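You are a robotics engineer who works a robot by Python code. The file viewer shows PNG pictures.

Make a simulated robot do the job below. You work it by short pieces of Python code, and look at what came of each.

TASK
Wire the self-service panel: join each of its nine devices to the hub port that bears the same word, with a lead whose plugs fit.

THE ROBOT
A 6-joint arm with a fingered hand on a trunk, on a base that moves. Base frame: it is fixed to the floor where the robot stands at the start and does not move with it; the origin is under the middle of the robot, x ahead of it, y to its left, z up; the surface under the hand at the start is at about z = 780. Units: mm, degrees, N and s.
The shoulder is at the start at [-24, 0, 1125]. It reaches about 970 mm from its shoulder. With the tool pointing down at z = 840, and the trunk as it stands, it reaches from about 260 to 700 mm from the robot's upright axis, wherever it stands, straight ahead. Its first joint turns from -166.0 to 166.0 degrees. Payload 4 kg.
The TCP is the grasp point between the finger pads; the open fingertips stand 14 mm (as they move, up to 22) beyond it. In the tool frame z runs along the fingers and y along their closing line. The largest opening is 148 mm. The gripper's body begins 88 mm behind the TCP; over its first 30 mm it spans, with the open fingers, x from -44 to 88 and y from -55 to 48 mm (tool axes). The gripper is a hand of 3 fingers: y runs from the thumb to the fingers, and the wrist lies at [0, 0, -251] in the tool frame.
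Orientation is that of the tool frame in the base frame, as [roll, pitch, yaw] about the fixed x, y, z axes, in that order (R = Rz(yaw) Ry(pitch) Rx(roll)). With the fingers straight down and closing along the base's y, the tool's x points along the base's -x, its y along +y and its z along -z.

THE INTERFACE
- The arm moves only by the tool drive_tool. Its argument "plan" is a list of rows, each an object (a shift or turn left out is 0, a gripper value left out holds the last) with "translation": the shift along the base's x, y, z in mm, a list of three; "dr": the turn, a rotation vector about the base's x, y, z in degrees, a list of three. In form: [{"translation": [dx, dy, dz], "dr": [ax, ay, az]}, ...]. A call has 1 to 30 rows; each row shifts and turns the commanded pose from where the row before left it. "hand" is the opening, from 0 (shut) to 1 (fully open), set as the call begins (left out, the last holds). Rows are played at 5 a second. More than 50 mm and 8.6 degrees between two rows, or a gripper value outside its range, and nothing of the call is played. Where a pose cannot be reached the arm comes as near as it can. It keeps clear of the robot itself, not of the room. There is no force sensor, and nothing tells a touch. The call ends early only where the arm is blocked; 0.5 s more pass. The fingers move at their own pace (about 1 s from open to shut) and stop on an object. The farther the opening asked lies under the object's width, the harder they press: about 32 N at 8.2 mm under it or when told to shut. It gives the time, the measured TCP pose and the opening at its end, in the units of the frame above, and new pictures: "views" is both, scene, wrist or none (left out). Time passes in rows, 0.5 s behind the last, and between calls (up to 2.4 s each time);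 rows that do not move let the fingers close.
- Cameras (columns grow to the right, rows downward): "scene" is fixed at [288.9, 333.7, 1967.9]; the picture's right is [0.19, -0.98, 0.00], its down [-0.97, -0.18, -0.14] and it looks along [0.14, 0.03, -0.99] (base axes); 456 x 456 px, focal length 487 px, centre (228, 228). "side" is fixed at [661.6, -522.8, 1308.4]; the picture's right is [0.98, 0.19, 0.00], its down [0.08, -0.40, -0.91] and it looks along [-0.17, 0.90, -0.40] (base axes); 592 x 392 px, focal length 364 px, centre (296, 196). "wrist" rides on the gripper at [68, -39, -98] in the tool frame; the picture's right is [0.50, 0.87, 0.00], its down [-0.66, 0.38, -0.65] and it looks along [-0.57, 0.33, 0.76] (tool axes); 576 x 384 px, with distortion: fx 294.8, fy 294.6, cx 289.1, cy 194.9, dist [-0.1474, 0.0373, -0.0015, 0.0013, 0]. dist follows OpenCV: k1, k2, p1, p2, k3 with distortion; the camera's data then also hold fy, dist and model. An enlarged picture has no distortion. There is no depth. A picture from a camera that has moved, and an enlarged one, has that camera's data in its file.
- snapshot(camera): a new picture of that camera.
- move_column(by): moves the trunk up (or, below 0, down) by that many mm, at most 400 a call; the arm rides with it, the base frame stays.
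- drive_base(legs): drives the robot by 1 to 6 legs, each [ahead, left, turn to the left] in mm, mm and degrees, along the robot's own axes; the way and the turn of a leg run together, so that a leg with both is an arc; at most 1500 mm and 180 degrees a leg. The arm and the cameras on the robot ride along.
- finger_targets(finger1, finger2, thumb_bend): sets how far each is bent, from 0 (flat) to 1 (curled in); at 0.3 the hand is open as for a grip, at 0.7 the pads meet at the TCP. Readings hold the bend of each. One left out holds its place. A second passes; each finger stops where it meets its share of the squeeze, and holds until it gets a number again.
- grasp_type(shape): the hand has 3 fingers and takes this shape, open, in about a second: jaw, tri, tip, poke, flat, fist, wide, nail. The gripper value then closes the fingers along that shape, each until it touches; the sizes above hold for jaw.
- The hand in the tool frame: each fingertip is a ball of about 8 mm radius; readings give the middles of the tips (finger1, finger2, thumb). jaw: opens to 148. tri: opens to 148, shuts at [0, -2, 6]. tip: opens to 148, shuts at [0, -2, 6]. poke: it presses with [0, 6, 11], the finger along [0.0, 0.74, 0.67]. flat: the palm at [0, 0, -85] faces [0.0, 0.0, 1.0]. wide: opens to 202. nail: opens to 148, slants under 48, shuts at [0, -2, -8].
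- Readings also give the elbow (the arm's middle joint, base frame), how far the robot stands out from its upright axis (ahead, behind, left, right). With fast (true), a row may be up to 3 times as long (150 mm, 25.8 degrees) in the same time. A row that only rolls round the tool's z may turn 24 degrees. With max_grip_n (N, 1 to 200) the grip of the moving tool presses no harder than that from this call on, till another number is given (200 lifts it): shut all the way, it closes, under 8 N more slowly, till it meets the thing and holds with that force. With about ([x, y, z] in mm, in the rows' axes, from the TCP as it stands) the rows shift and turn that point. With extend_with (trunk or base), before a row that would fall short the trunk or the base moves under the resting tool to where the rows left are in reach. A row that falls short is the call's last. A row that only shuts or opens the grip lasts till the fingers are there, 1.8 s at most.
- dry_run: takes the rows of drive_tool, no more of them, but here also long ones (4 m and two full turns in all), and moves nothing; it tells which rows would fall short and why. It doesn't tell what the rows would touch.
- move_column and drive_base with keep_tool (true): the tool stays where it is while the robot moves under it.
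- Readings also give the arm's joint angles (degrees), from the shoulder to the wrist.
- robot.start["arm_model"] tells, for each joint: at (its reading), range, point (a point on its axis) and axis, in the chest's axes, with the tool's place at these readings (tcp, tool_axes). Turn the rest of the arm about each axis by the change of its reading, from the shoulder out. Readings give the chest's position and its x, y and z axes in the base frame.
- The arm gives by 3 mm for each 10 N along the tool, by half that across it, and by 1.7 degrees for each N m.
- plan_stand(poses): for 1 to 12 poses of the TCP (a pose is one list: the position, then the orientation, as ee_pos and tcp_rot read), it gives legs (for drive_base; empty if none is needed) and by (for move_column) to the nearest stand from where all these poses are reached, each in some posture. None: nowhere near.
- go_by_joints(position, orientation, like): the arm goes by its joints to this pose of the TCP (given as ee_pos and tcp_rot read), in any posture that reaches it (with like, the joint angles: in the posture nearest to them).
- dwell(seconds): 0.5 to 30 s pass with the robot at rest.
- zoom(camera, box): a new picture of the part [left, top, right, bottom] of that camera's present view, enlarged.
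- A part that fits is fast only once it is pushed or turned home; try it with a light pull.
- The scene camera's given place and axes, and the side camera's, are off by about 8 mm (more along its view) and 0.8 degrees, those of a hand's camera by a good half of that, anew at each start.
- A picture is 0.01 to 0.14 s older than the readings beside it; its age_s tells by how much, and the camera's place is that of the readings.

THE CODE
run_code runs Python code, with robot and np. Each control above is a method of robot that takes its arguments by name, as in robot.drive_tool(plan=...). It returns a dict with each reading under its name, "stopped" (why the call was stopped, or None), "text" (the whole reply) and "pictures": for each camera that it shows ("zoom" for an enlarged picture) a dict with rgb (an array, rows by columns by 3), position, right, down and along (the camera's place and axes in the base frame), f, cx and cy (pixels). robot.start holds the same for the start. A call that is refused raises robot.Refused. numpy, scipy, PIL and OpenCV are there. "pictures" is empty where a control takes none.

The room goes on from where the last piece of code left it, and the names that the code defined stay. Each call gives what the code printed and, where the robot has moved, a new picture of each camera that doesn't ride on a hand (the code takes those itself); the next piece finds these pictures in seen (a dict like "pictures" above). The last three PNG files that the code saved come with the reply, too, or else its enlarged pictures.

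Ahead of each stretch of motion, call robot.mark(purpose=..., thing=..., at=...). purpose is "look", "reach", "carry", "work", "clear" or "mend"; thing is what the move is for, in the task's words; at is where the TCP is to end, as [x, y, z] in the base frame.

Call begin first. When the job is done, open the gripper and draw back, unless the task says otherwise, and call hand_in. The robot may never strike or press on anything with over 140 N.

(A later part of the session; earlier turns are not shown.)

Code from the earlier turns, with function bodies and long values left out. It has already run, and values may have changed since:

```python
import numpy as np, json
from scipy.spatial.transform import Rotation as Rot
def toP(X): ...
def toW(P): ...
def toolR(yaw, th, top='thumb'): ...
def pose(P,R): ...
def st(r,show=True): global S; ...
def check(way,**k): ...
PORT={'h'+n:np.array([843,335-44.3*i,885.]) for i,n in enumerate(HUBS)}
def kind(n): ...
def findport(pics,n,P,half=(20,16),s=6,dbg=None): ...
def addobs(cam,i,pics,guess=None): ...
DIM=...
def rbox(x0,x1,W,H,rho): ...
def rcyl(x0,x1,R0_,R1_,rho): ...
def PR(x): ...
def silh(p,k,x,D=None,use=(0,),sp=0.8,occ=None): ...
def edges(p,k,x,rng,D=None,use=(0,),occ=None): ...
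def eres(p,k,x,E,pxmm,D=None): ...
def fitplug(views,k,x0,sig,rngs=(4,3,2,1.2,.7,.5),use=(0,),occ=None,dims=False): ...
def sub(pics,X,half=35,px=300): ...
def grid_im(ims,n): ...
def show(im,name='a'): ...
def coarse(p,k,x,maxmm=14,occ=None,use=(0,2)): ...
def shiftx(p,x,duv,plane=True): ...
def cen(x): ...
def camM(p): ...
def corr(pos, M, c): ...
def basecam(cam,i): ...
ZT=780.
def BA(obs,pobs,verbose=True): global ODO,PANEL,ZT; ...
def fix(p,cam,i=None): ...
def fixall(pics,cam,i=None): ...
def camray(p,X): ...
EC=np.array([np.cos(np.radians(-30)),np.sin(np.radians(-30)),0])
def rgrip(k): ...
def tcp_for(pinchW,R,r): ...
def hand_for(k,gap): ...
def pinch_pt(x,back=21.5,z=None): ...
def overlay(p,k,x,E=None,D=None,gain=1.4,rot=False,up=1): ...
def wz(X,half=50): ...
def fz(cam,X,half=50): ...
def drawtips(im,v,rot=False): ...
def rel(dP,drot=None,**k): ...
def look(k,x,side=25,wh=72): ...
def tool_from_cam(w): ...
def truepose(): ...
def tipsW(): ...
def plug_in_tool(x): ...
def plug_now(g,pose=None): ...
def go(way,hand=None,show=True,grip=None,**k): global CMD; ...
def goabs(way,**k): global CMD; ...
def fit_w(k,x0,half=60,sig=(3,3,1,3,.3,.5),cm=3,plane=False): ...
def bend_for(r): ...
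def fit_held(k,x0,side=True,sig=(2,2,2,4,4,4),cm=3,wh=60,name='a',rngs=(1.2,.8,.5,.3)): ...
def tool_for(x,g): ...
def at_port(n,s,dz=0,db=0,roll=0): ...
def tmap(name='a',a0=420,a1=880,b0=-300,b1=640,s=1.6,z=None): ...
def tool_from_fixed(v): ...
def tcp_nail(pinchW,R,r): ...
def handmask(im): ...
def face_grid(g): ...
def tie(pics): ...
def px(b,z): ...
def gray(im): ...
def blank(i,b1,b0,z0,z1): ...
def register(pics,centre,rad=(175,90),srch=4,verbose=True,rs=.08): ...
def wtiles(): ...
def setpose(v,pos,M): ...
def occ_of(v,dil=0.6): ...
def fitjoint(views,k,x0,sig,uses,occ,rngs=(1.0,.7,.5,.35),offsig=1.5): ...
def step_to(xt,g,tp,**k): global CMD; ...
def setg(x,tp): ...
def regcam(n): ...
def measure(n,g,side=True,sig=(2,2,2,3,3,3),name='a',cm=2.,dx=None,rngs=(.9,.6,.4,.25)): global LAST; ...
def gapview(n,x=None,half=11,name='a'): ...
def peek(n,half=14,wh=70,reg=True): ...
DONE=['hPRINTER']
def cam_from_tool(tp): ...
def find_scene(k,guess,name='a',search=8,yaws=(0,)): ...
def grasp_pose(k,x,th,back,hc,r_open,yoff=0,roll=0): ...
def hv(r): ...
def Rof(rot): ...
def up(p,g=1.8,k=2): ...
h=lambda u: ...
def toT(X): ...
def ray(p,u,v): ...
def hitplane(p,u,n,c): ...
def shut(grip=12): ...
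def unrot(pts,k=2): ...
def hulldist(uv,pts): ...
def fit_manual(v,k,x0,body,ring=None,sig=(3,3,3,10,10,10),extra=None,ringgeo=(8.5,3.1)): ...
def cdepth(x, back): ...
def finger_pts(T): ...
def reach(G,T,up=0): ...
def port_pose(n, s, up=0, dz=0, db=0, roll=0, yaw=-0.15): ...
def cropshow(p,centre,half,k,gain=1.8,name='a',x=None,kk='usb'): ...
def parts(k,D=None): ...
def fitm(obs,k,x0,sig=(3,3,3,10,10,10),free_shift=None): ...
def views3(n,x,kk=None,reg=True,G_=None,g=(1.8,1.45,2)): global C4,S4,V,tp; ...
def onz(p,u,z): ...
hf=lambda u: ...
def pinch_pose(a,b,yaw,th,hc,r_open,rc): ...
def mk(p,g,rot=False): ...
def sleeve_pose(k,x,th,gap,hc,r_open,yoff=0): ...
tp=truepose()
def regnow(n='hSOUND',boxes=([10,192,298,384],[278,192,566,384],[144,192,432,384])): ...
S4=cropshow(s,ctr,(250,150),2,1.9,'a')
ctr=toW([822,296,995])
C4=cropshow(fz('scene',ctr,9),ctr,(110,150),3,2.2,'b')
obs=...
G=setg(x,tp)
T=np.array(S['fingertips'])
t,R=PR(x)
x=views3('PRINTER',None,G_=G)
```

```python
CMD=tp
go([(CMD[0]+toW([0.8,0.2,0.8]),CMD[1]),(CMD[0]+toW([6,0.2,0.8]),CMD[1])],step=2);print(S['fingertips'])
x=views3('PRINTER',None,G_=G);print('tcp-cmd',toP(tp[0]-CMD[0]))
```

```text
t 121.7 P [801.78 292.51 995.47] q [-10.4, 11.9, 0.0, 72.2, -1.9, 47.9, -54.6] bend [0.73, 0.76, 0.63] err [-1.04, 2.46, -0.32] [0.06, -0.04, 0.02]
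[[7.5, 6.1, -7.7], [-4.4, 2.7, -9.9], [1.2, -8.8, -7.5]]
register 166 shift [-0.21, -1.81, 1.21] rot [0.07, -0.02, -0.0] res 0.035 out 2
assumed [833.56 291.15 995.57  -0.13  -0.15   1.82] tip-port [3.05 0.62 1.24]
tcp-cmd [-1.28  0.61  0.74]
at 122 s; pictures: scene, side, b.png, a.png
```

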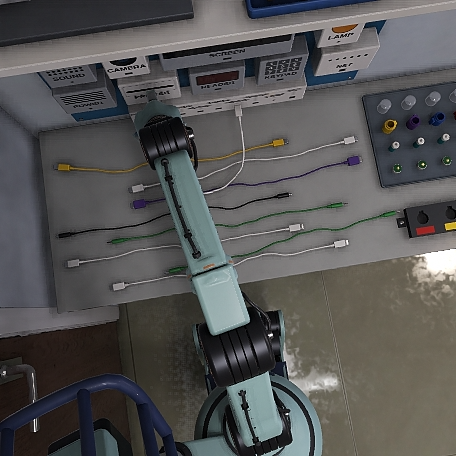

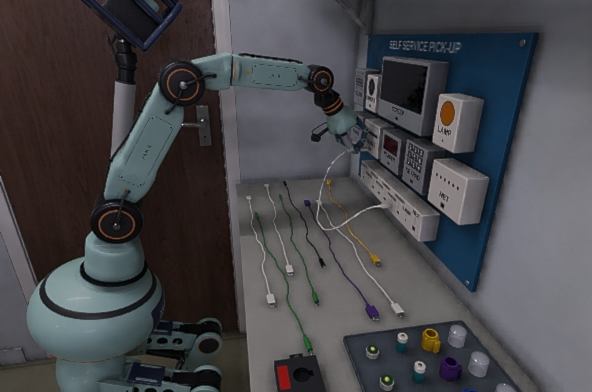

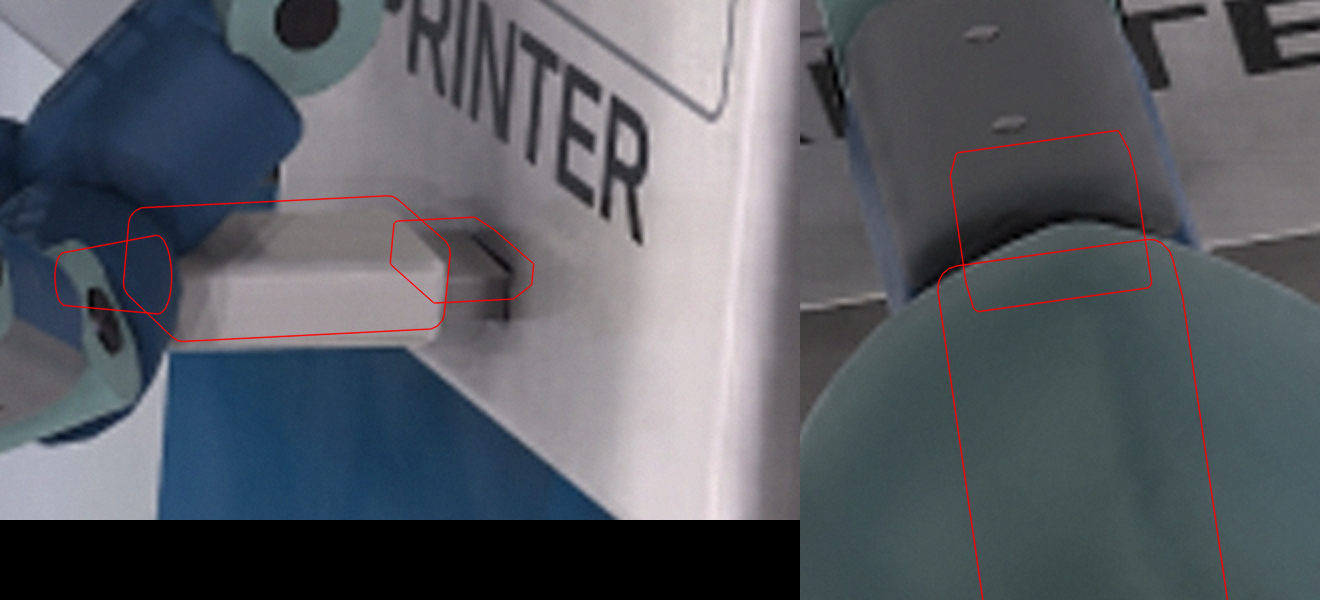

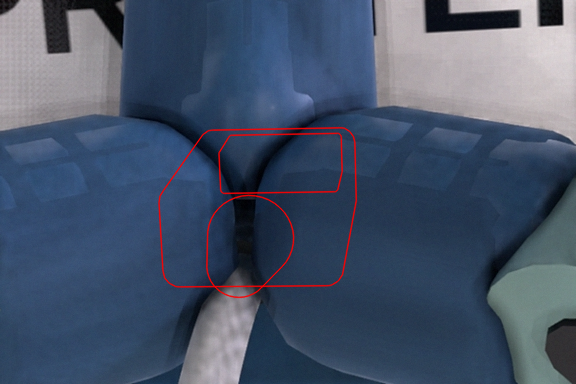

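```python
go([(CMD[0]+toW([1.5,-0.5,-1.6]),CMD[1]),(CMD[0]+toW([6,-0.9,-2.8]),CMD[1])],step=1.8);print(S['fingertips'])
x=views3('PRINTER',None,G_=G);print('tcp-cmd',toP(tp[0]-CMD[0]))
```

```text
t 123.0 P [804.69 290.6  993.16] q [-10.1, 12.6, 0.0, 71.5, -1.7, 48.0, -54.9] bend [0.73, 0.76, 0.63] err [-4.13, 1.44, 0.17] [0.14, 0.17, -0.12]
[[8.8, 4.5, -8.7], [-4.4, 2.7, -9.9], [0.0, -10.8, -7.7]]
register 156 shift [0.65, -1.14, 0.09] rot [-0.01, 0.09, -0.13] res 0.044 out 2
assumed [837.35 290.12 992.27  -0.14  -0.26   1.82] tip-port [ 6.84 -0.41 -2.08]
tcp-cmd [-3.49  0.49  0.3 ]
at 123 s; pictures: scene, side, b.png, a.png
```

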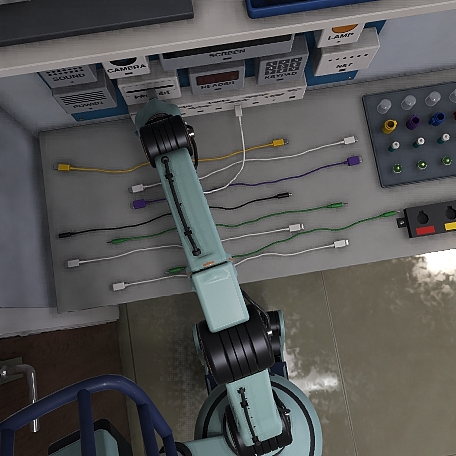

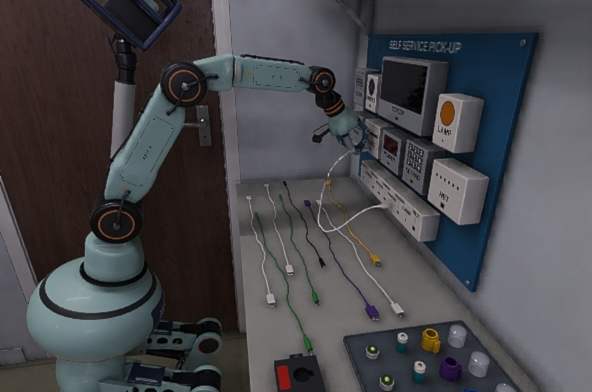

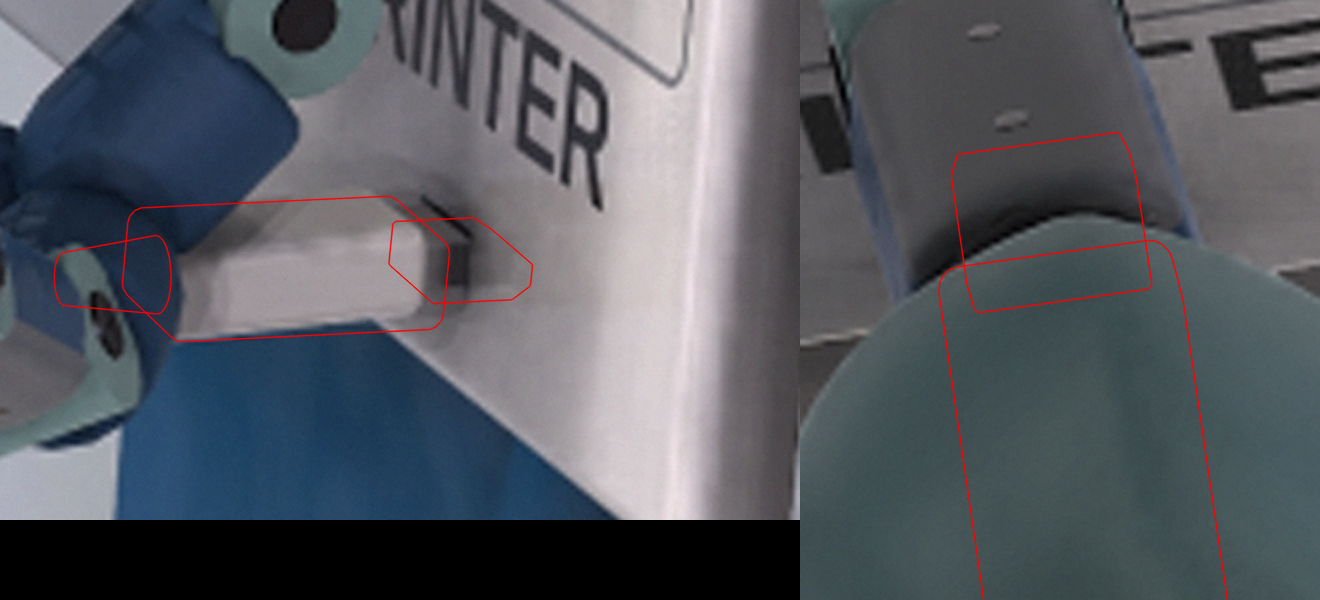

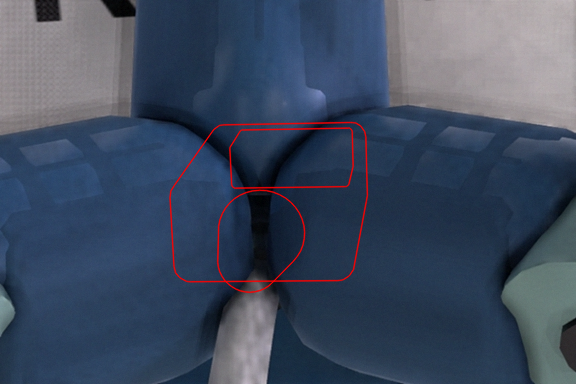

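```python
rel([5.5,0,1.2],step=1.5);print(S['fingertips'])
x=views3('PRINTER',port_pose('PRINTER',-9));print('tcp-cmd',toP(tp[0]-CMD[0]),toP(tp[0]))
```

```text
t 124.6 P [809.82 290.05 995.8 ] q [-10.2, 13.8, 0.0, 69.2, -2.1, 49.4, -54.7] bend [0.73, 0.76, 0.63] err [-4.5, 0.9, 1.61] [-0.35, 0.33, -0.11]
[[8.8, 4.5, -8.7], [-4.1, 1.4, -10.7], [0.0, -10.8, -7.7]]
register 149 shift [0.52, -0.98, -0.6] rot [0.03, 0.04, -0.02] res 0.042 out 3
assumed [839.51 290.53 994.31  -0.15   0.     0.  ] tip-port [ 9. -0.  0.]
tcp-cmd [-4.01  0.02  0.94] [810.31 289.17 995.13]
at 125 s; pictures: scene, side, b.png, a.png
```

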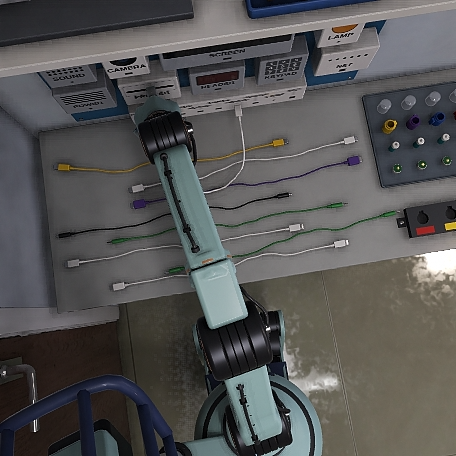

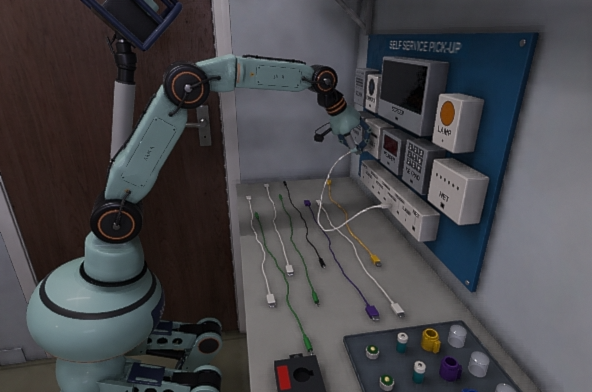

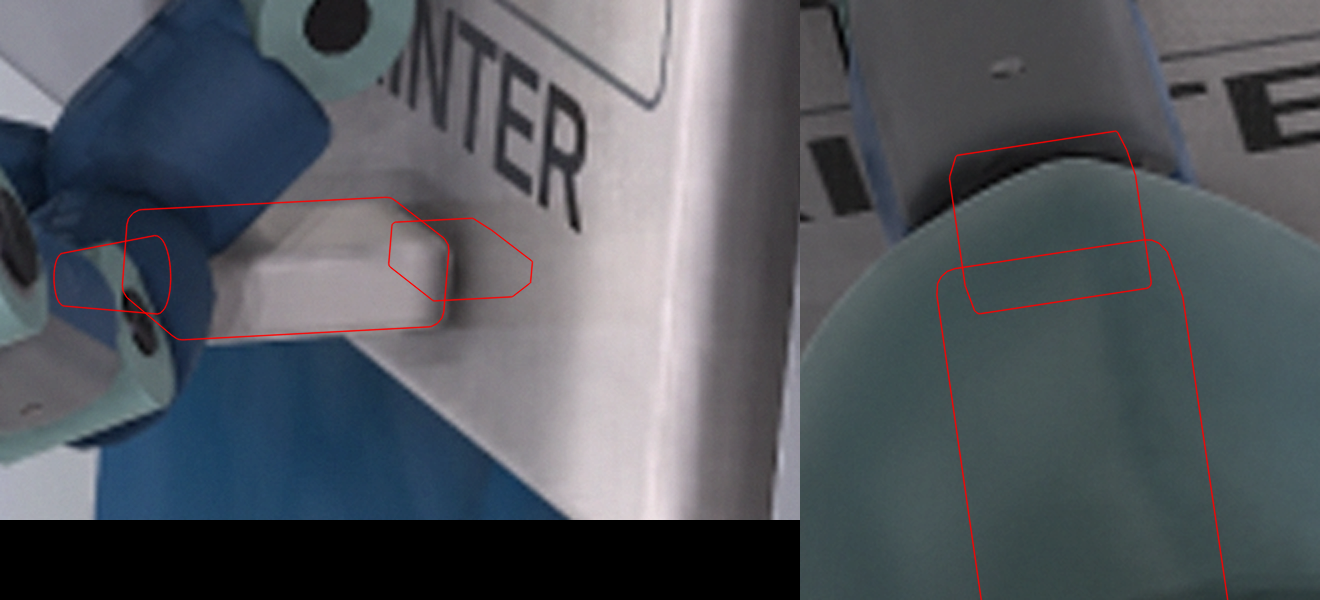

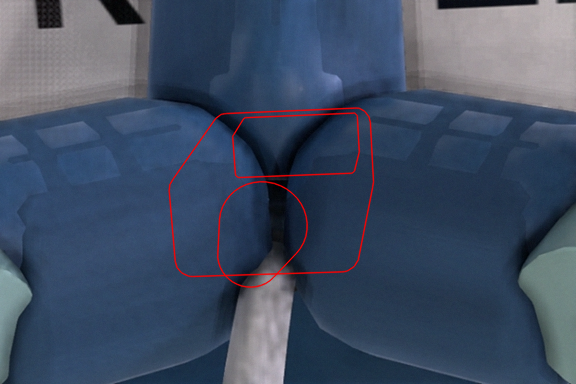

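```python
go([(CMD[0]+toW([1.4,0,0]),CMD[1])],step=1.5)
rel([-7.0,0,0.3],step=3);print(S['fingertips'])
x=views3('PRINTER',port_pose('PRINTER',-9));print('tcp-cmd',toP(tp[0]-CMD[0]),toP(tp[0]))
```

```text
t 125.0 P [810.03 290.18 996.05] q [-10.1, 13.9, 0.0, 69.0, -2.0, 49.6, -54.8] bend [0.73, 0.76, 0.62] err [-5.69, 1.03, 1.86] [-0.21, 0.42, -0.14]
t 126.3 P [807.49 291.29 994.43] q [-10.2, 13.2, 0.0, 70.1, -2.1, 48.9, -54.7] bend [0.73, 0.76, 0.63] err [-1.23, 2.13, -0.06] [-0.27, 0.13, -0.08]
[[7.4, 4.8, -8.7], [-3.9, 3.2, -9.8], [0.3, -9.8, -7.9]]
register 145 shift [1.98, -1.8, 0.35] rot [0.11, 0.01, -0.0] res 0.045 out 3
assumed [839.51 290.53 994.31  -0.15   0.     0.  ] tip-port [ 9. -0.  0.]
tcp-cmd [0.68 0.37 0.05] [809.4  289.52 994.54]
at 126 s; pictures: scene, side, b.png, a.png
```

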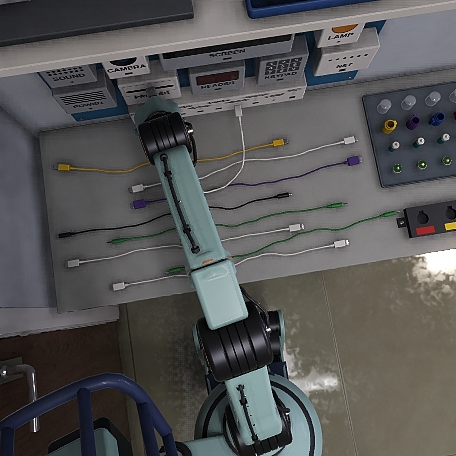

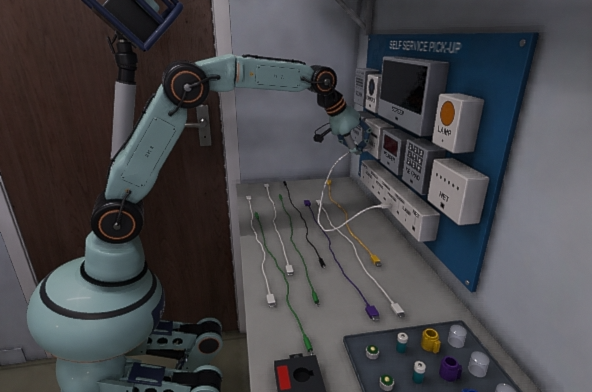

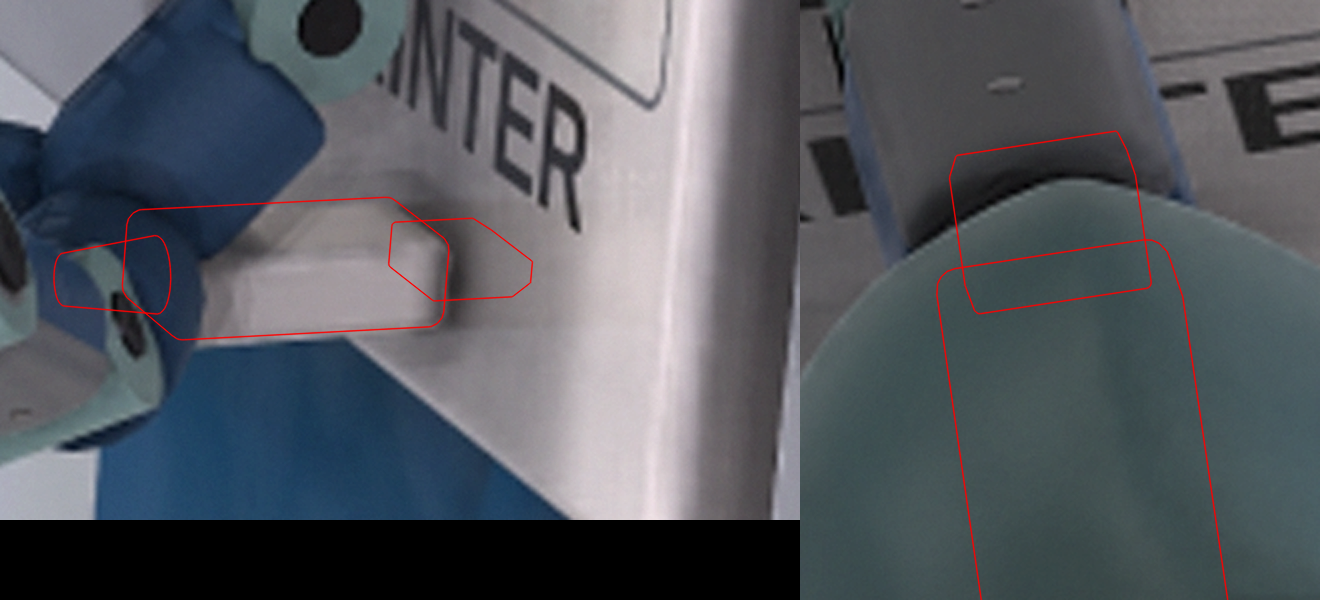

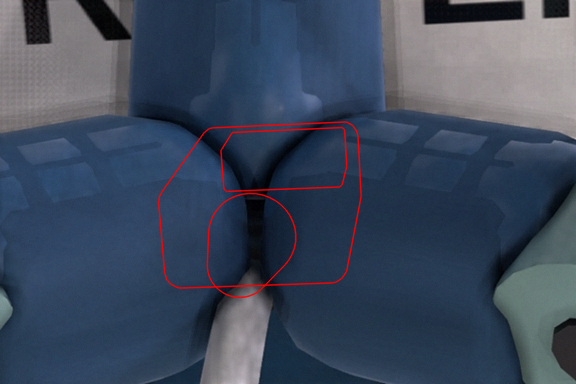

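```python
DONE.append('PRINTER')
XP,im=find_scene('usb',(745,-183,-90),name='a',yaws=(-8,0,8))
def about(P,axisP,deg,pose=None):
    p,R=pose or CMD;Q=Rot.from_rotvec(np.radians(deg)*toW(axisP)).as_matrix();c=toW(P);return c+Q@(p-c),Q@R
TH=34
pg,Rg=sleeve_pose('usb',XP,TH,15,9.5,14.5)
d=PR(XP)[1][:,0];pre=pg-4*d+[0,0,19]
tilt=about([805,290.5,994.3],[0,1,0],-8)
print(toP(tilt[1][:,2]),toP(CMD[1][:,2]))
way=[(toW([785,289,1008]),tilt[1]),(toW([735,235,1045]),toolR(-12,40,'f2')),(toW([715,0,980]),toolR(-60,36,'f2')),(toW([738,-135,860]),Rg),(pre,Rg)]
np.set_printoptions(precision=1);print(check(way,step=40,ang=7));np.set_printoptions(precision=2)
```

```text
scene [ 744.54 -183.48  783.77  -86.16    0.      0.  ] 0.3
[ 0.66  0.11 -0.74] [ 0.56  0.11 -0.82]
[[ -10.8    8.7   77.9   -3.2   41.7  -53.8    0.   796.9  290.7 1000.7  644.1  263.2 1197.9]
 [ -12.2    3.5   85.2   -9.8   36.2  -46.4    0.   778.   285.8 1013.6  611.1  267.2 1200.2]
 [ -13.7    0.6   86.   -18.5   41.   -34.6    0.   757.   268.4 1031.3  592.3  272.5 1220.6]
 [ -13.9   -1.7   86.6  -24.2   45.8  -26.3    0.   738.9  243.5 1044.   578.9  269.9 1235.6]
 [ -12.7   -2.6   87.4  -27.6   48.6  -19.7    0.   729.   216.3 1044.1  575.4  261.6 1237.4]
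 [ -10.4   -2.8   88.   -29.4   50.5  -14.3    0.   722.3  185.1 1039.9  576.8  247.2 1234.8]
 [  -7.4   -2.3   88.2  -30.4   51.9   -9.9    0.   717.9  151.  1032.7  582.4  228.7 1229.2]
 [  -3.9   -1.1   87.8  -30.9   53.    -6.1    0.   715.3  115.2 1023.   591.6  207.2 1221.1]
 [  -0.3    0.8   86.8  -31.2   54.1   -2.5    0.   714.2   78.9 1011.4  604.   183.7 1211. ]
 [   3.2    3.4   85.1  -31.4   55.5    1.     0.   714.2   43.5  998.4  618.8  159.4 1199.6]
 [   6.3    6.6   82.6  -31.6   57.3    4.7    0.   714.7   10.2  984.6  635.5  135.4 1187.2]
 [   9.3   10.    80.   -31.5   58.5    7.7    0.   716.4  -21.7  968.9  651.5  109.7 1172.7]
 [  12.4   14.4   76.8  -31.1   59.    10.3    0.   721.   -56.1  947.1  669.7   79.5 1152. ]
 [  15.2   19.6   72.7  -30.9   59.9   13.2    0.   727.1  -89.4  920.4  689.8   49.1 1126.4]
 [  17.1   25.2   68.   -30.8   61.3   16.7    0.   733.4 -117.3  890.5  710.2   22.7 1097.5]
 [  18.1   30.6   63.6  -30.9   63.1   20.9    0.   738.1 -135.5  858.8  728.7    4.6 1066.9]
 [  18.7   33.4   64.8  -31.8   59.4   22.7    0.   741.2 -145.5  821.6  731.8   -5.4 1029.6]
 [  18.7   34.5   65.5  -32.4   57.8   23.8    0.   742.1 -147.7  805.2  732.8   -7.7 1013.3]]
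at 126 s; pictures: a.png
```

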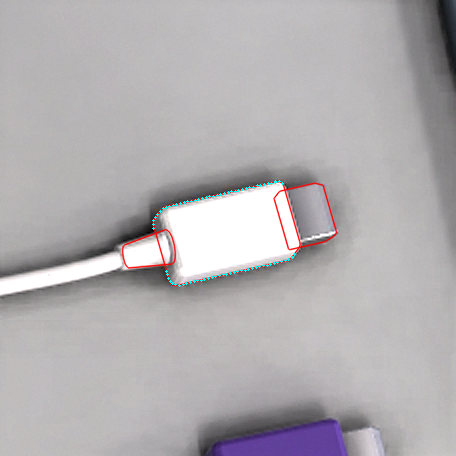

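```python
robot.mark(purpose='clear',thing='PRINTER device plug',at=[float(a) for a in way[0][0]])
go([tilt],step=5,ang=4.5,show=False)
go(way[:1],hand=hv(14.5),step=14,ang=6,show=False)
robot.mark(purpose='reach',thing='second white lead, first plug (CAMERA)',at=[float(a) for a in pg])
go(way[1:],step=42,ang=7.5)
def relfit(k,XP,half=66,cm=5,name='a'):
    pos,M=cam_from_tool(CMD);v=setpose(wz(cen(XP),half),pos,M);oc=occ_of(v,.4)
    duv,sc=coarse(v,k,XP,cm,use=(0,2),occ=oc);x2=shiftx(v,XP,duv,plane=False)
    x,EE,D=fitplug([v],k,x2,(2,2,1.2,2,1,1),rngs=(1,.7,.5,.3),occ=[oc])
    if name: show(overlay(v,k,x,EE[0][0],rot=True,gain=1.6),name)
    print('plug in the command frame',x,'minus scene',(x-XP)[:4],len(EE[0][0]));return x
x=relfit('usb',XP)
r=robot.snapshot(camera='side');s=fz('side',toW([760,180,900]),110);show(up(s,1.6),'b')
```

```text
t 131.7 P [ 741.09 -146.26  804.71] q [18.6, 34.9, 0.0, 64.7, -32.3, 58.7, 23.6] bend [0.72, 0.72, 0.6] err [-1.05, 1.49, -0.47] [0.01, 0.48, -0.24]
plug in the command frame [ 745.64 -182.55  783.98  -85.8    -0.39    0.36] minus scene [1.1  0.93 0.21 0.36] 51
at 132 s; pictures: scene, side, a.png, b.png
```

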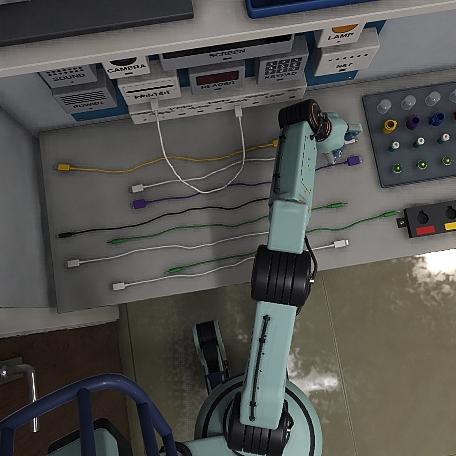

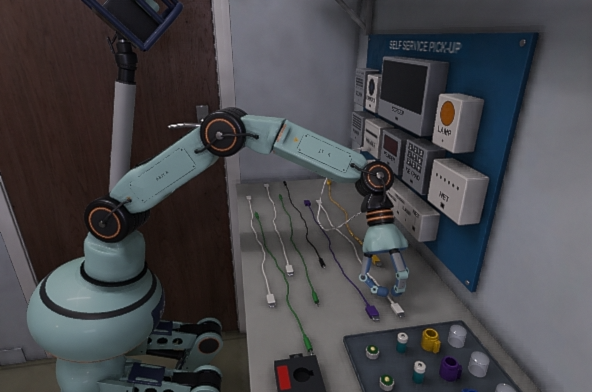

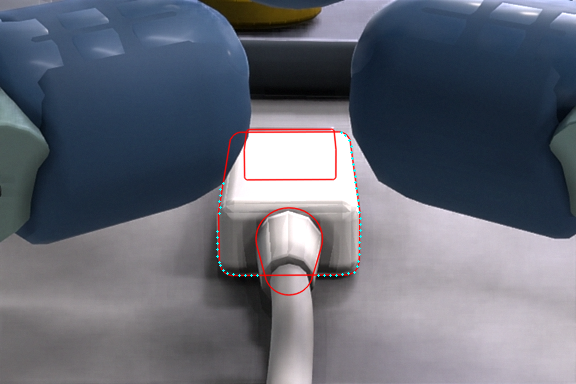

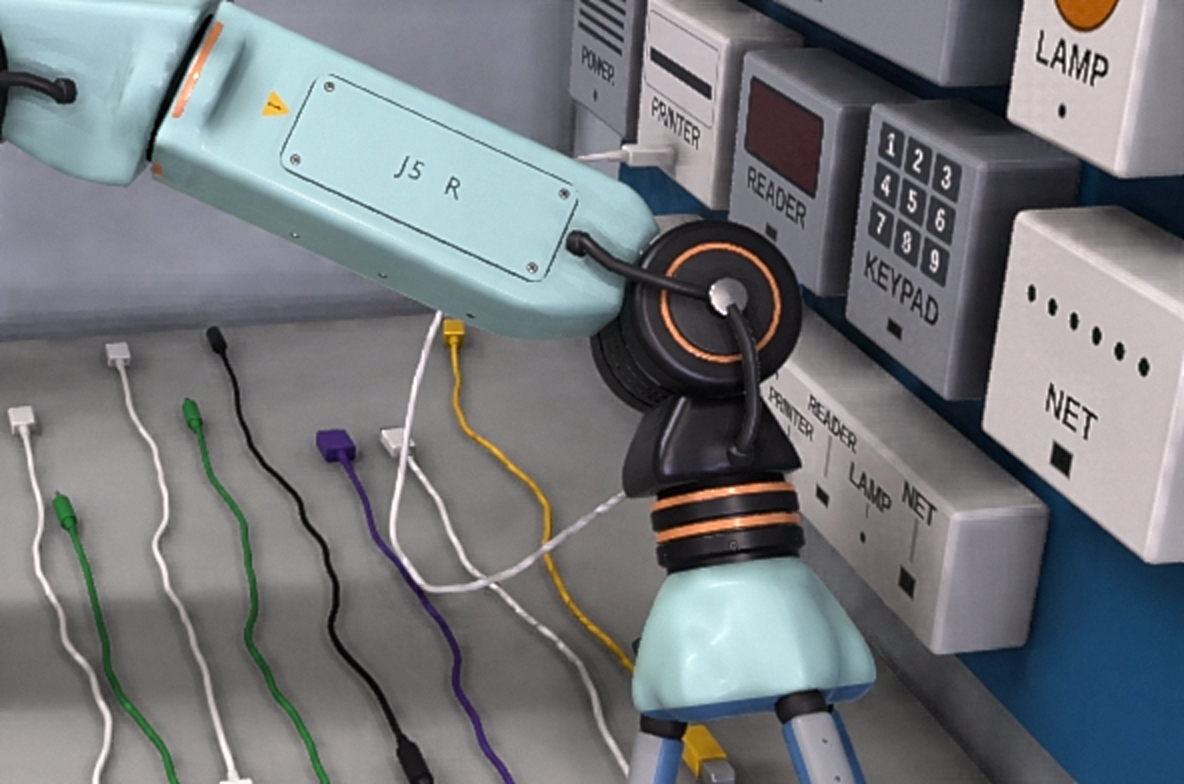

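```python
def land(k,x,th,hc=9.5,r=14.5,gap=9,yoff=0):
    x=np.array(x);dz=np.array([0,0,np.clip(x[2]-DIM[k]['H']/2-ZT,-1,1)*.7]);x0=np.r_[x[:4],0,0]
    a=sleeve_pose(k,x0,th,gap+5,hc+7,r,yoff);b=sleeve_pose(k,x0,th,gap+1.5,hc+.8,r,yoff);c=sleeve_pose(k,x0,th,gap,hc,r,yoff)
    return [(p+dz,R) for p,R in(a,b,c)]
def hold_view(x,name='a',half=18):
    pos,M=cam_from_tool(CMD);v=setpose(wz(cen(x),64),pos,M);s=fz('side',cen(x),half);c=fz('scene',cen(x),half)
    im=np.zeros((456,576+592+456,3),np.uint8);im[:384,:576]=up(v,1.7,1)[::-1,::-1];im[:392,576:1168]=overlay(s,KK,x,gain=1.5);im[:,1168:]=overlay(c,KK,x,gain=1.4);show(im,name)
KK='usb'
go(land('usb',x,TH),step=6)
shut(12)
hold_view(x)
```

```text
t 133.0 P [ 742.66 -155.87  785.7 ] q [19.3, 36.7, 0.0, 64.5, -32.6, 56.8, 23.5] bend [0.72, 0.72, 0.6] err [-1.09, 0.94, -0.64] [0.1, 0.59, -0.09]
t 133.9 tips [[9.8, 6.1, -8.4], [-4.5, 3.4, -8.1], [0.1, -10.5, -7.6]] [0.73, 0.75, 0.62] None
at 134 s; pictures: scene, side, a.png
```

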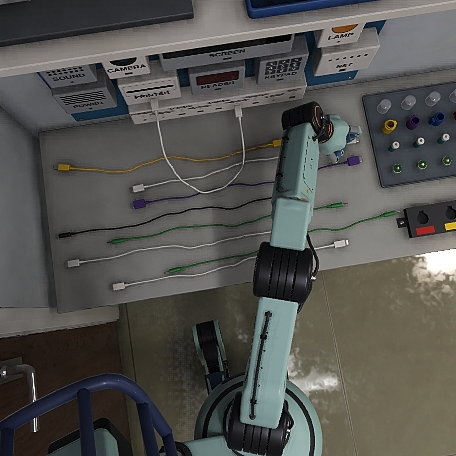

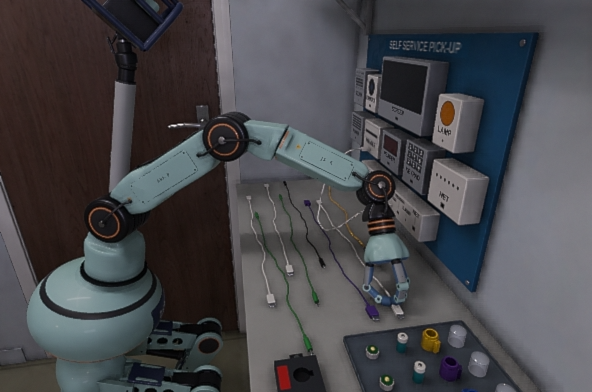

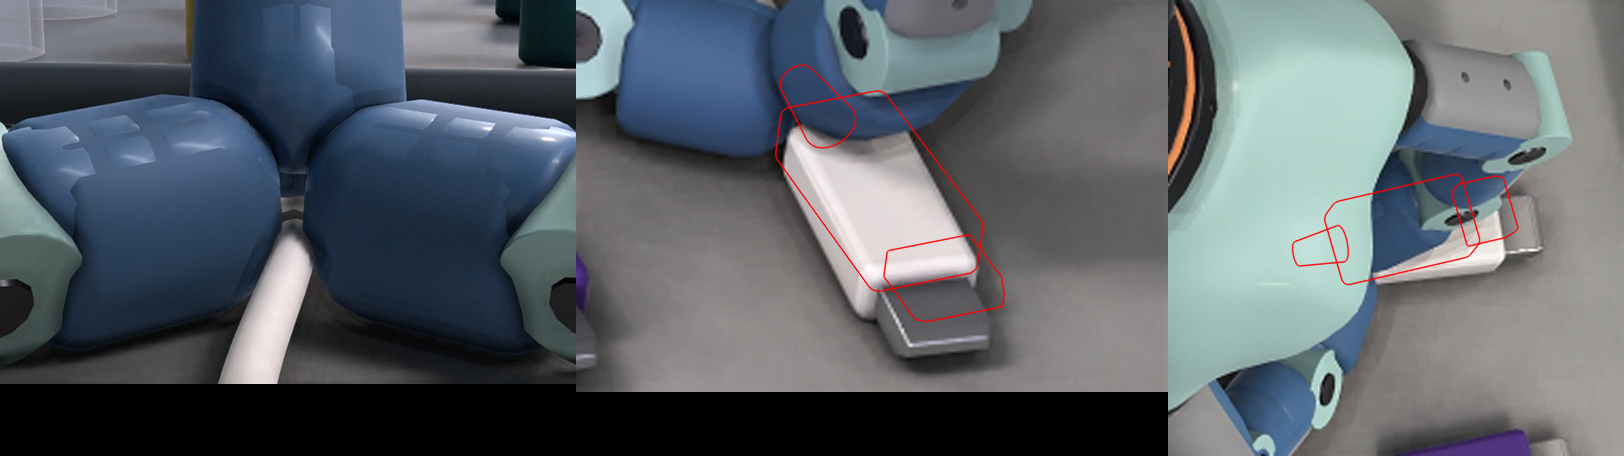

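```python
def nominalG(k,yaw,gap=12.5):
    p,R=CMD;pin=toP(p+R@(EC*10.5/2+np.array([0,0,-8.])));d=np.array([np.cos(np.radians(yaw)),np.sin(np.radians(yaw)),0])
    q=pin+d*(DIM[k]['L']+gap);return setg(np.array([q[0],q[1],ZT+DIM[k]['H']/2+1.0,yaw,0,0]),CMD)
G=nominalG('usb',x[3])
def W(a,b,z,yaw,up=0,roll=0): return tool_for(np.array([a,b,z,yaw,up,roll],float),G)
tgt=tool_for(port_pose('hCAMERA',14,0,roll=-12),G)
way=[(CMD[0]+[0,0,20],CMD[1]),W(715,-175,850,-80),W(610,-105,890,-50),W(640,45,925,-15,0,-4),W(755,143,915,0,0,-10),tgt]
np.set_printoptions(precision=1);print(check(way,step=30,ang=5)[::2]);np.set_printoptions(precision=2)
robot.mark(purpose='carry',thing='second white lead plug to hub port CAMERA',at=[float(a) for a in tgt[0]])
go(way[:1],step=9);print(S['fingertips'])
hold_view(plug_now(G,CMD))
```

```text
[[  19.5   35.4   64.3  -32.    57.5   22.5    0.   743.8 -156.8  803.   733.5  -16.8 1011. ]
 [  20.5   24.9   75.7  -31.2   53.2   17.     0.   711.1 -145.   850.7  687.2   -6.7 1058.7]
 [  22.    13.7   91.8  -30.5   43.     9.2    0.   666.5 -126.   868.9  619.5    6.3 1077. ]
 [  23.9    3.4  105.7  -27.4   33.9   -1.9    0.   619.4 -102.   880.6  550.5   20.2 1088.7]
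 [  26.3   -3.7  113.8  -18.4   27.9  -19.3    0.   590.8  -82.2  890.8  501.9   26.3 1098.9]
 [  26.5   -7.7  116.7   -9.3   26.2  -36.4    0.   585.8  -58.7  903.3  481.4   36.4 1110.7]
 [  23.4  -11.1  118.3   -4.1   26.7  -47.7    0.   590.1  -19.3  915.9  472.9   60.3 1123.1]
 [  18.5  -13.1  118.5   -1.9   27.6  -55.2    0.   601.1   26.1  924.7  473.9   88.2 1132. ]
 [  12.5  -12.8  117.5   -4.1   27.8  -57.1    0.   619.1   68.9  926.3  485.8  117.3 1133.4]
 [   4.8   -7.3  111.5  -13.1   28.6  -50.3    0.   665.4  111.4  923.2  528.3  154.1 1129.1]
 [   0.5    0.3  102.6  -16.2   29.9  -51.4    0.   720.3  141.9  917.1  580.2  178.5 1122.1]
 [  -1.5    9.1   93.4  -21.3   31.1  -47.1    0.   773.7  151.1  896.6  633.5  193.4 1100.4]]
t 135.3 P [ 742.35 -155.36  806.4 ] q [19.5, 35.6, 0.0, 63.3, -31.7, 58.6, 21.8] bend [0.73, 0.76, 0.63] err [-1.4, 1.45, 0.07] [0.11, 0.54, -0.15]
[[7.5, 6.5, -8.4], [-5.1, 2.5, -9.8], [0.8, -8.6, -7.6]]
at 135 s; pictures: scene, side, a.png
```

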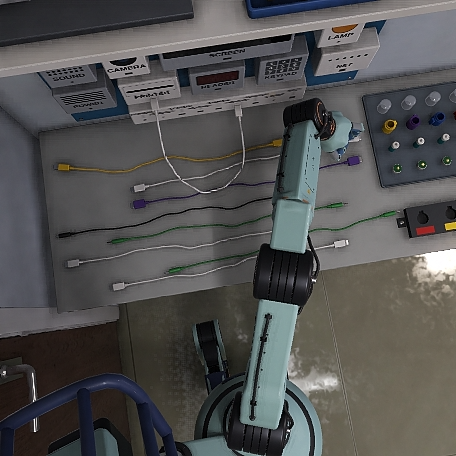

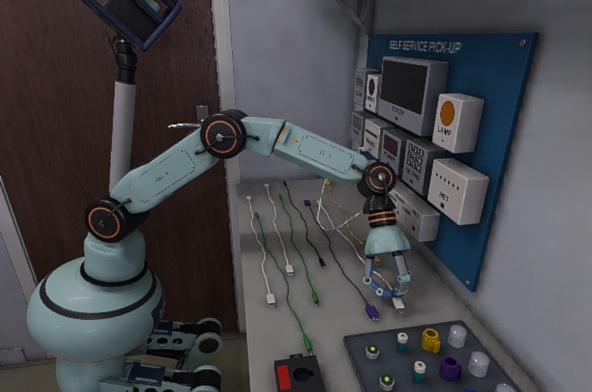

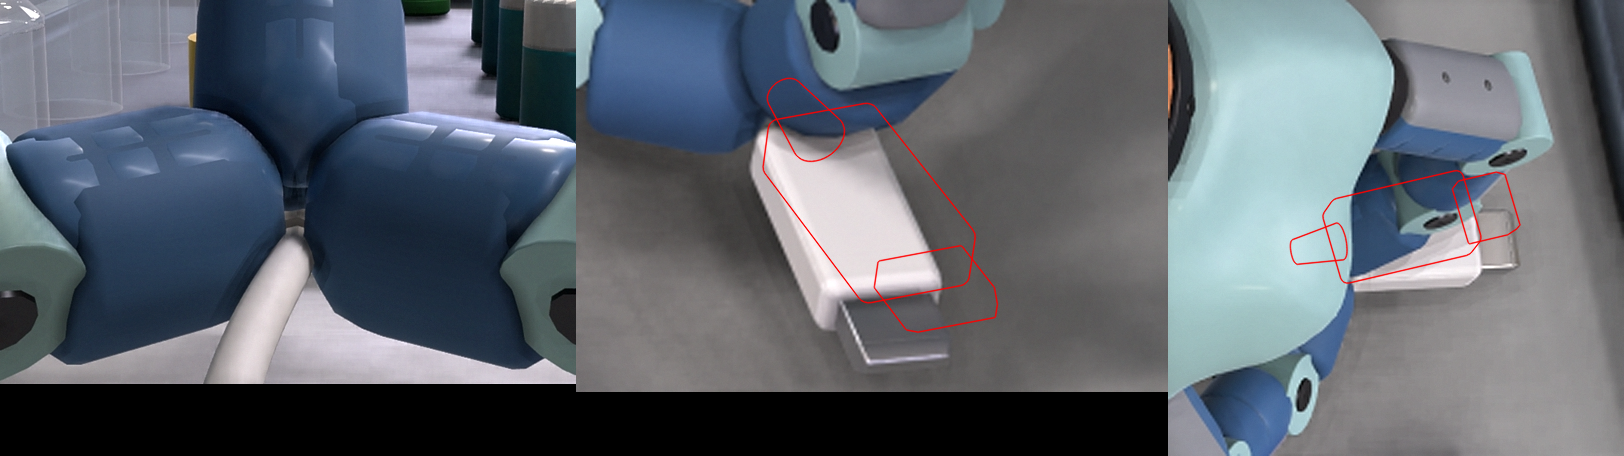

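```python
go(way[1:],step=32,ang=5.5);print(S['fingertips'])
x=views3('hCAMERA',None,G_=G)
```

```text
t 140.3 P [784.98 152.2  890.52] q [-1.9, 11.4, 0.0, 91.0, -23.1, 31.9, -45.4] bend [0.73, 0.76, 0.63] err [-0.18, 1.34, -0.26] [-0.45, 0.27, -0.39]
[[8.4, 5.9, -7.8], [-5.1, 2.5, -9.8], [0.8, -8.6, -7.6]]
register 93 shift [0.6, -1.5, -0.41] rot [-0.11, 0.0, 0.02] res 0.031 out 0
assumed [816.62 150.13 888.72  -0.52  -0.16 -12.43] tip-port [-13.52  -0.38  -0.55]
at 140 s; pictures: scene, side, b.png, a.png
```

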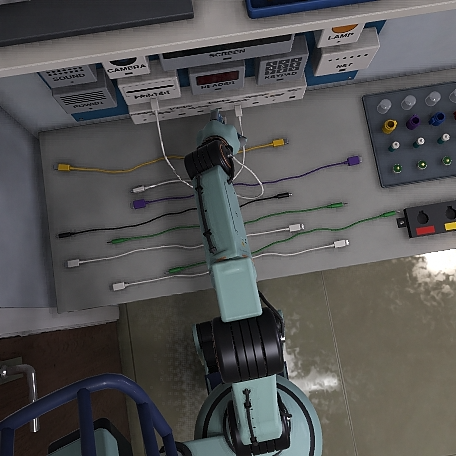

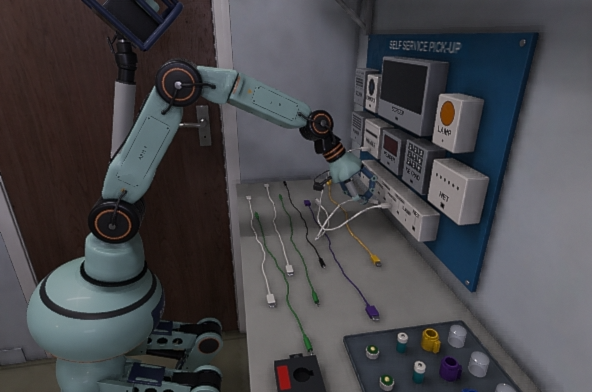

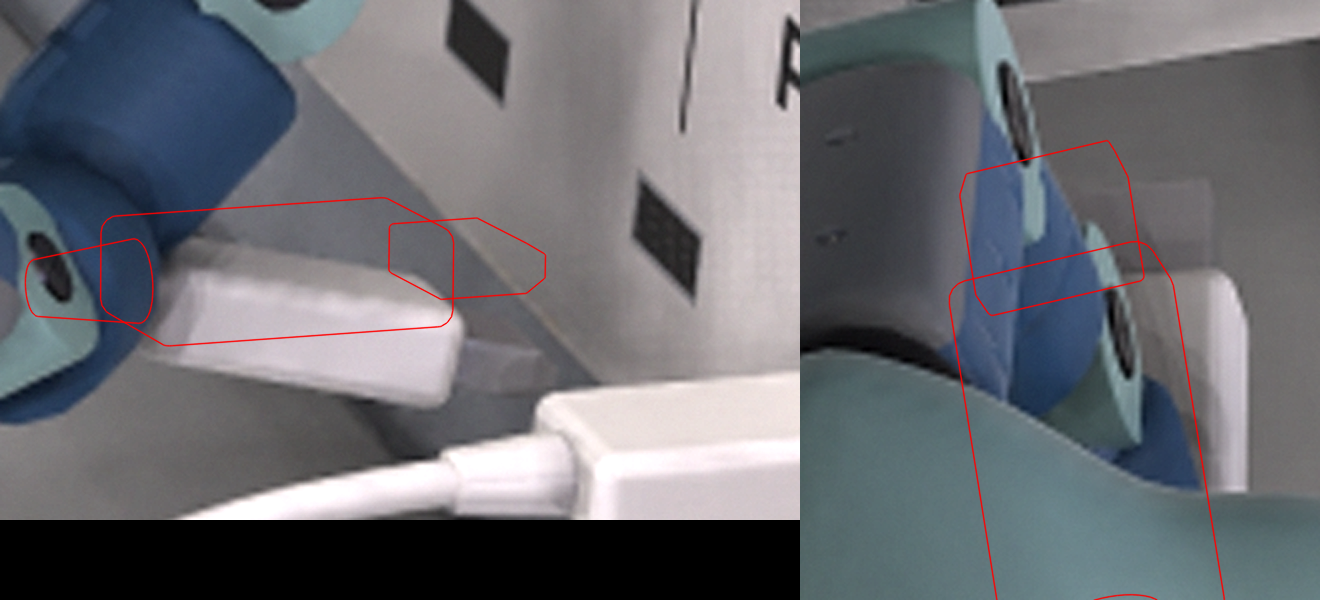

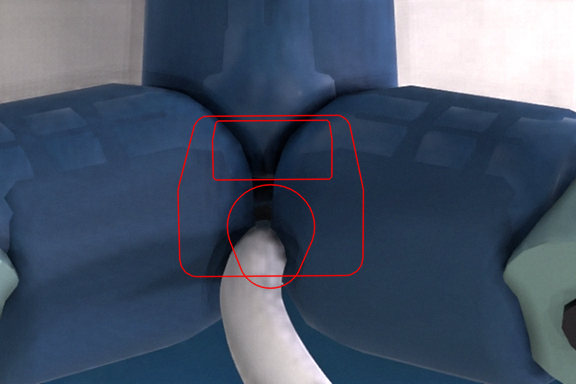

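```python
def fitc(n,x0,sb,stp,cb,ct,sig=(6,6,6,15,15,20),extra=None):
    """points in the composite picture of views3"""
    global G
    kk=kind(n);sh=lambda p:[(u-800,v) for u,v in p]
    obs=[(v,j,p,sg) for v,j,p,sg in((S4,0,sb,.22),(S4,1,stp,.3),(C4,0,sh(cb),.2),(C4,1,sh(ct),.25)) if len(p)]
    x=fitm(obs+(extra or []),kk,x0,sig=sig,free_shift=[(S4,.3),(C4,.3)])
    im=np.zeros((600,1320,3),np.uint8);im[:520,:800]=overlay(S4,kk,x,gain=1.8);im[:,800:]=overlay(C4,kk,x,gain=1.6);show(im,'b')
    G=setg(x,tp);T=np.array(S['fingertips']);t,R=PR(x)
    print('tips',np.round((T-G[0])@G[1],1).tolist(),'theta_eff %.1f'%np.degrees(np.arcsin(G[1][2,0])),'knuckles',np.round(np.array(reach(G,T,0)[4:6])+9-DIM[kk]['tl'],1))
    print('tip end - port',toP(t+DIM[kk]['tl']*R[:,0])-PORT[n]);return x
x=fitc('hCAMERA',[816,145,880,-8,-12,-12],
 [(205,238),(300,256),(400,275),(435,292),(462,318),(462,350),(450,395),(430,408),(350,395),(250,377),(160,358)],
 [(475,339),(530,346),(556,366),(545,388),(515,395),(465,387)],
 [(1140,270),(1210,269),(1235,285),(1248,325),(1249,400),(1248,480)],
 [(1100,181),(1200,179),(1213,200),(1214,255)])
```

```text
fit [816.17 144.48 883.1   -9.32 -11.58 -11.7   -0.06   0.01   0.01  -0.06] sd [0.29 0.31 0.38 0.79 0.54 0.88] 
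 res [0.3, 0.1, -0.1, 0.2, -0.7, 0.4, 0.1, -0.3, 0.3, 0.5, -0.5, -6.7, -0.8, 0.3, -0.9, -0.6, -0.3, 0.3, -2.3, 0.5, 0.1, 0.4, 0.0, 2.7, -0.2, 0.0, -1.8]
tips [[-41.5, 9.5, 2.9], [-35.2, 0.8, 11.9], [-40.1, -6.8, 2.9]] theta_eff 46.8 knuckles [-24.1 -28.4]
tip end - port [-14.26  -7.38  -7.95]
at 140 s; pictures: b.png
```

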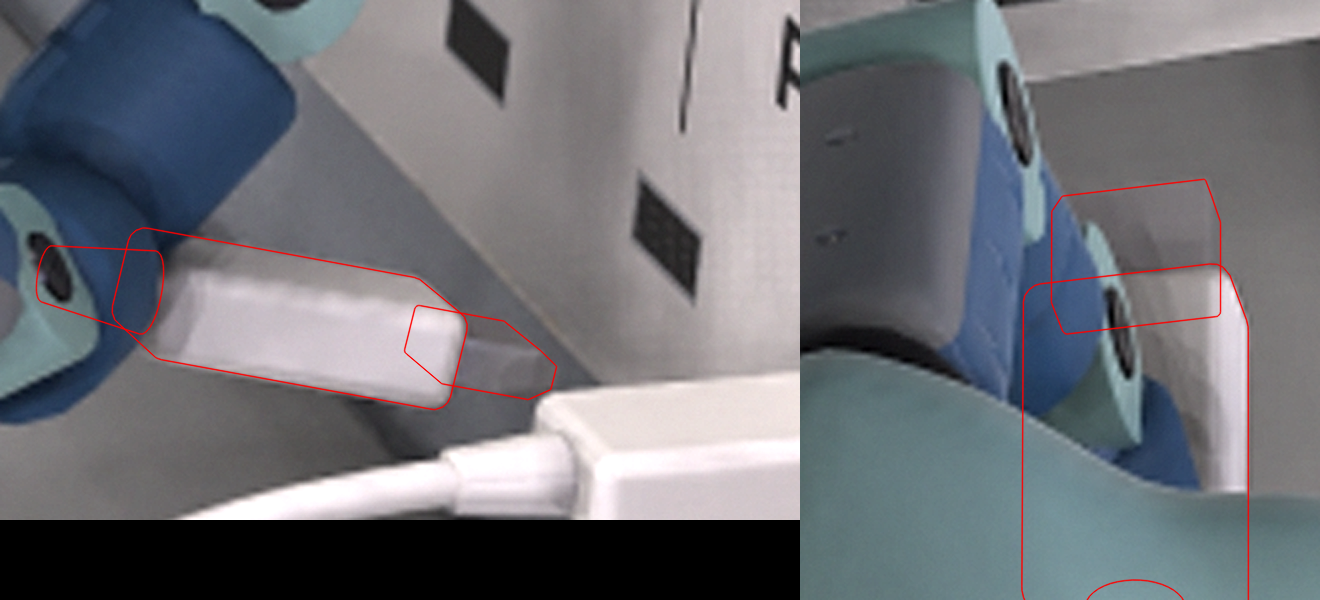

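```python
robot.mark(purpose='work',thing='second white lead plug into hub port CAMERA',at=[float(a) for a in tool_for(port_pose('hCAMERA',-9),G)[0]])
step_to(port_pose('hCAMERA',4,0,roll=-4),G,tp,step=4,ang=3.5);print(S['fingertips'])
x=views3('hCAMERA',None,G_=G)
```

```text
t 141.8 P [792.88 153.37 891.37] q [4.2, 8.4, 0.0, 101.3, 21.9, 10.5, -92.4] bend [0.73, 0.76, 0.63] err [-1.3, 1.71, 1.13] [0.06, 0.0, 0.36]
[[8.4, 5.9, -7.8], [-5.1, 2.5, -9.8], [0.8, -8.6, -7.6]]
register 81 shift [0.53, -1.8, 0.38] rot [0.01, -0.03, -0.07] res 0.026 out 0
assumed [825.37 150.48 890.74   0.19  -0.    -4.01] tip-port [-4.76  0.08  1.49]
at 142 s; pictures: scene, side, b.png, a.png
```

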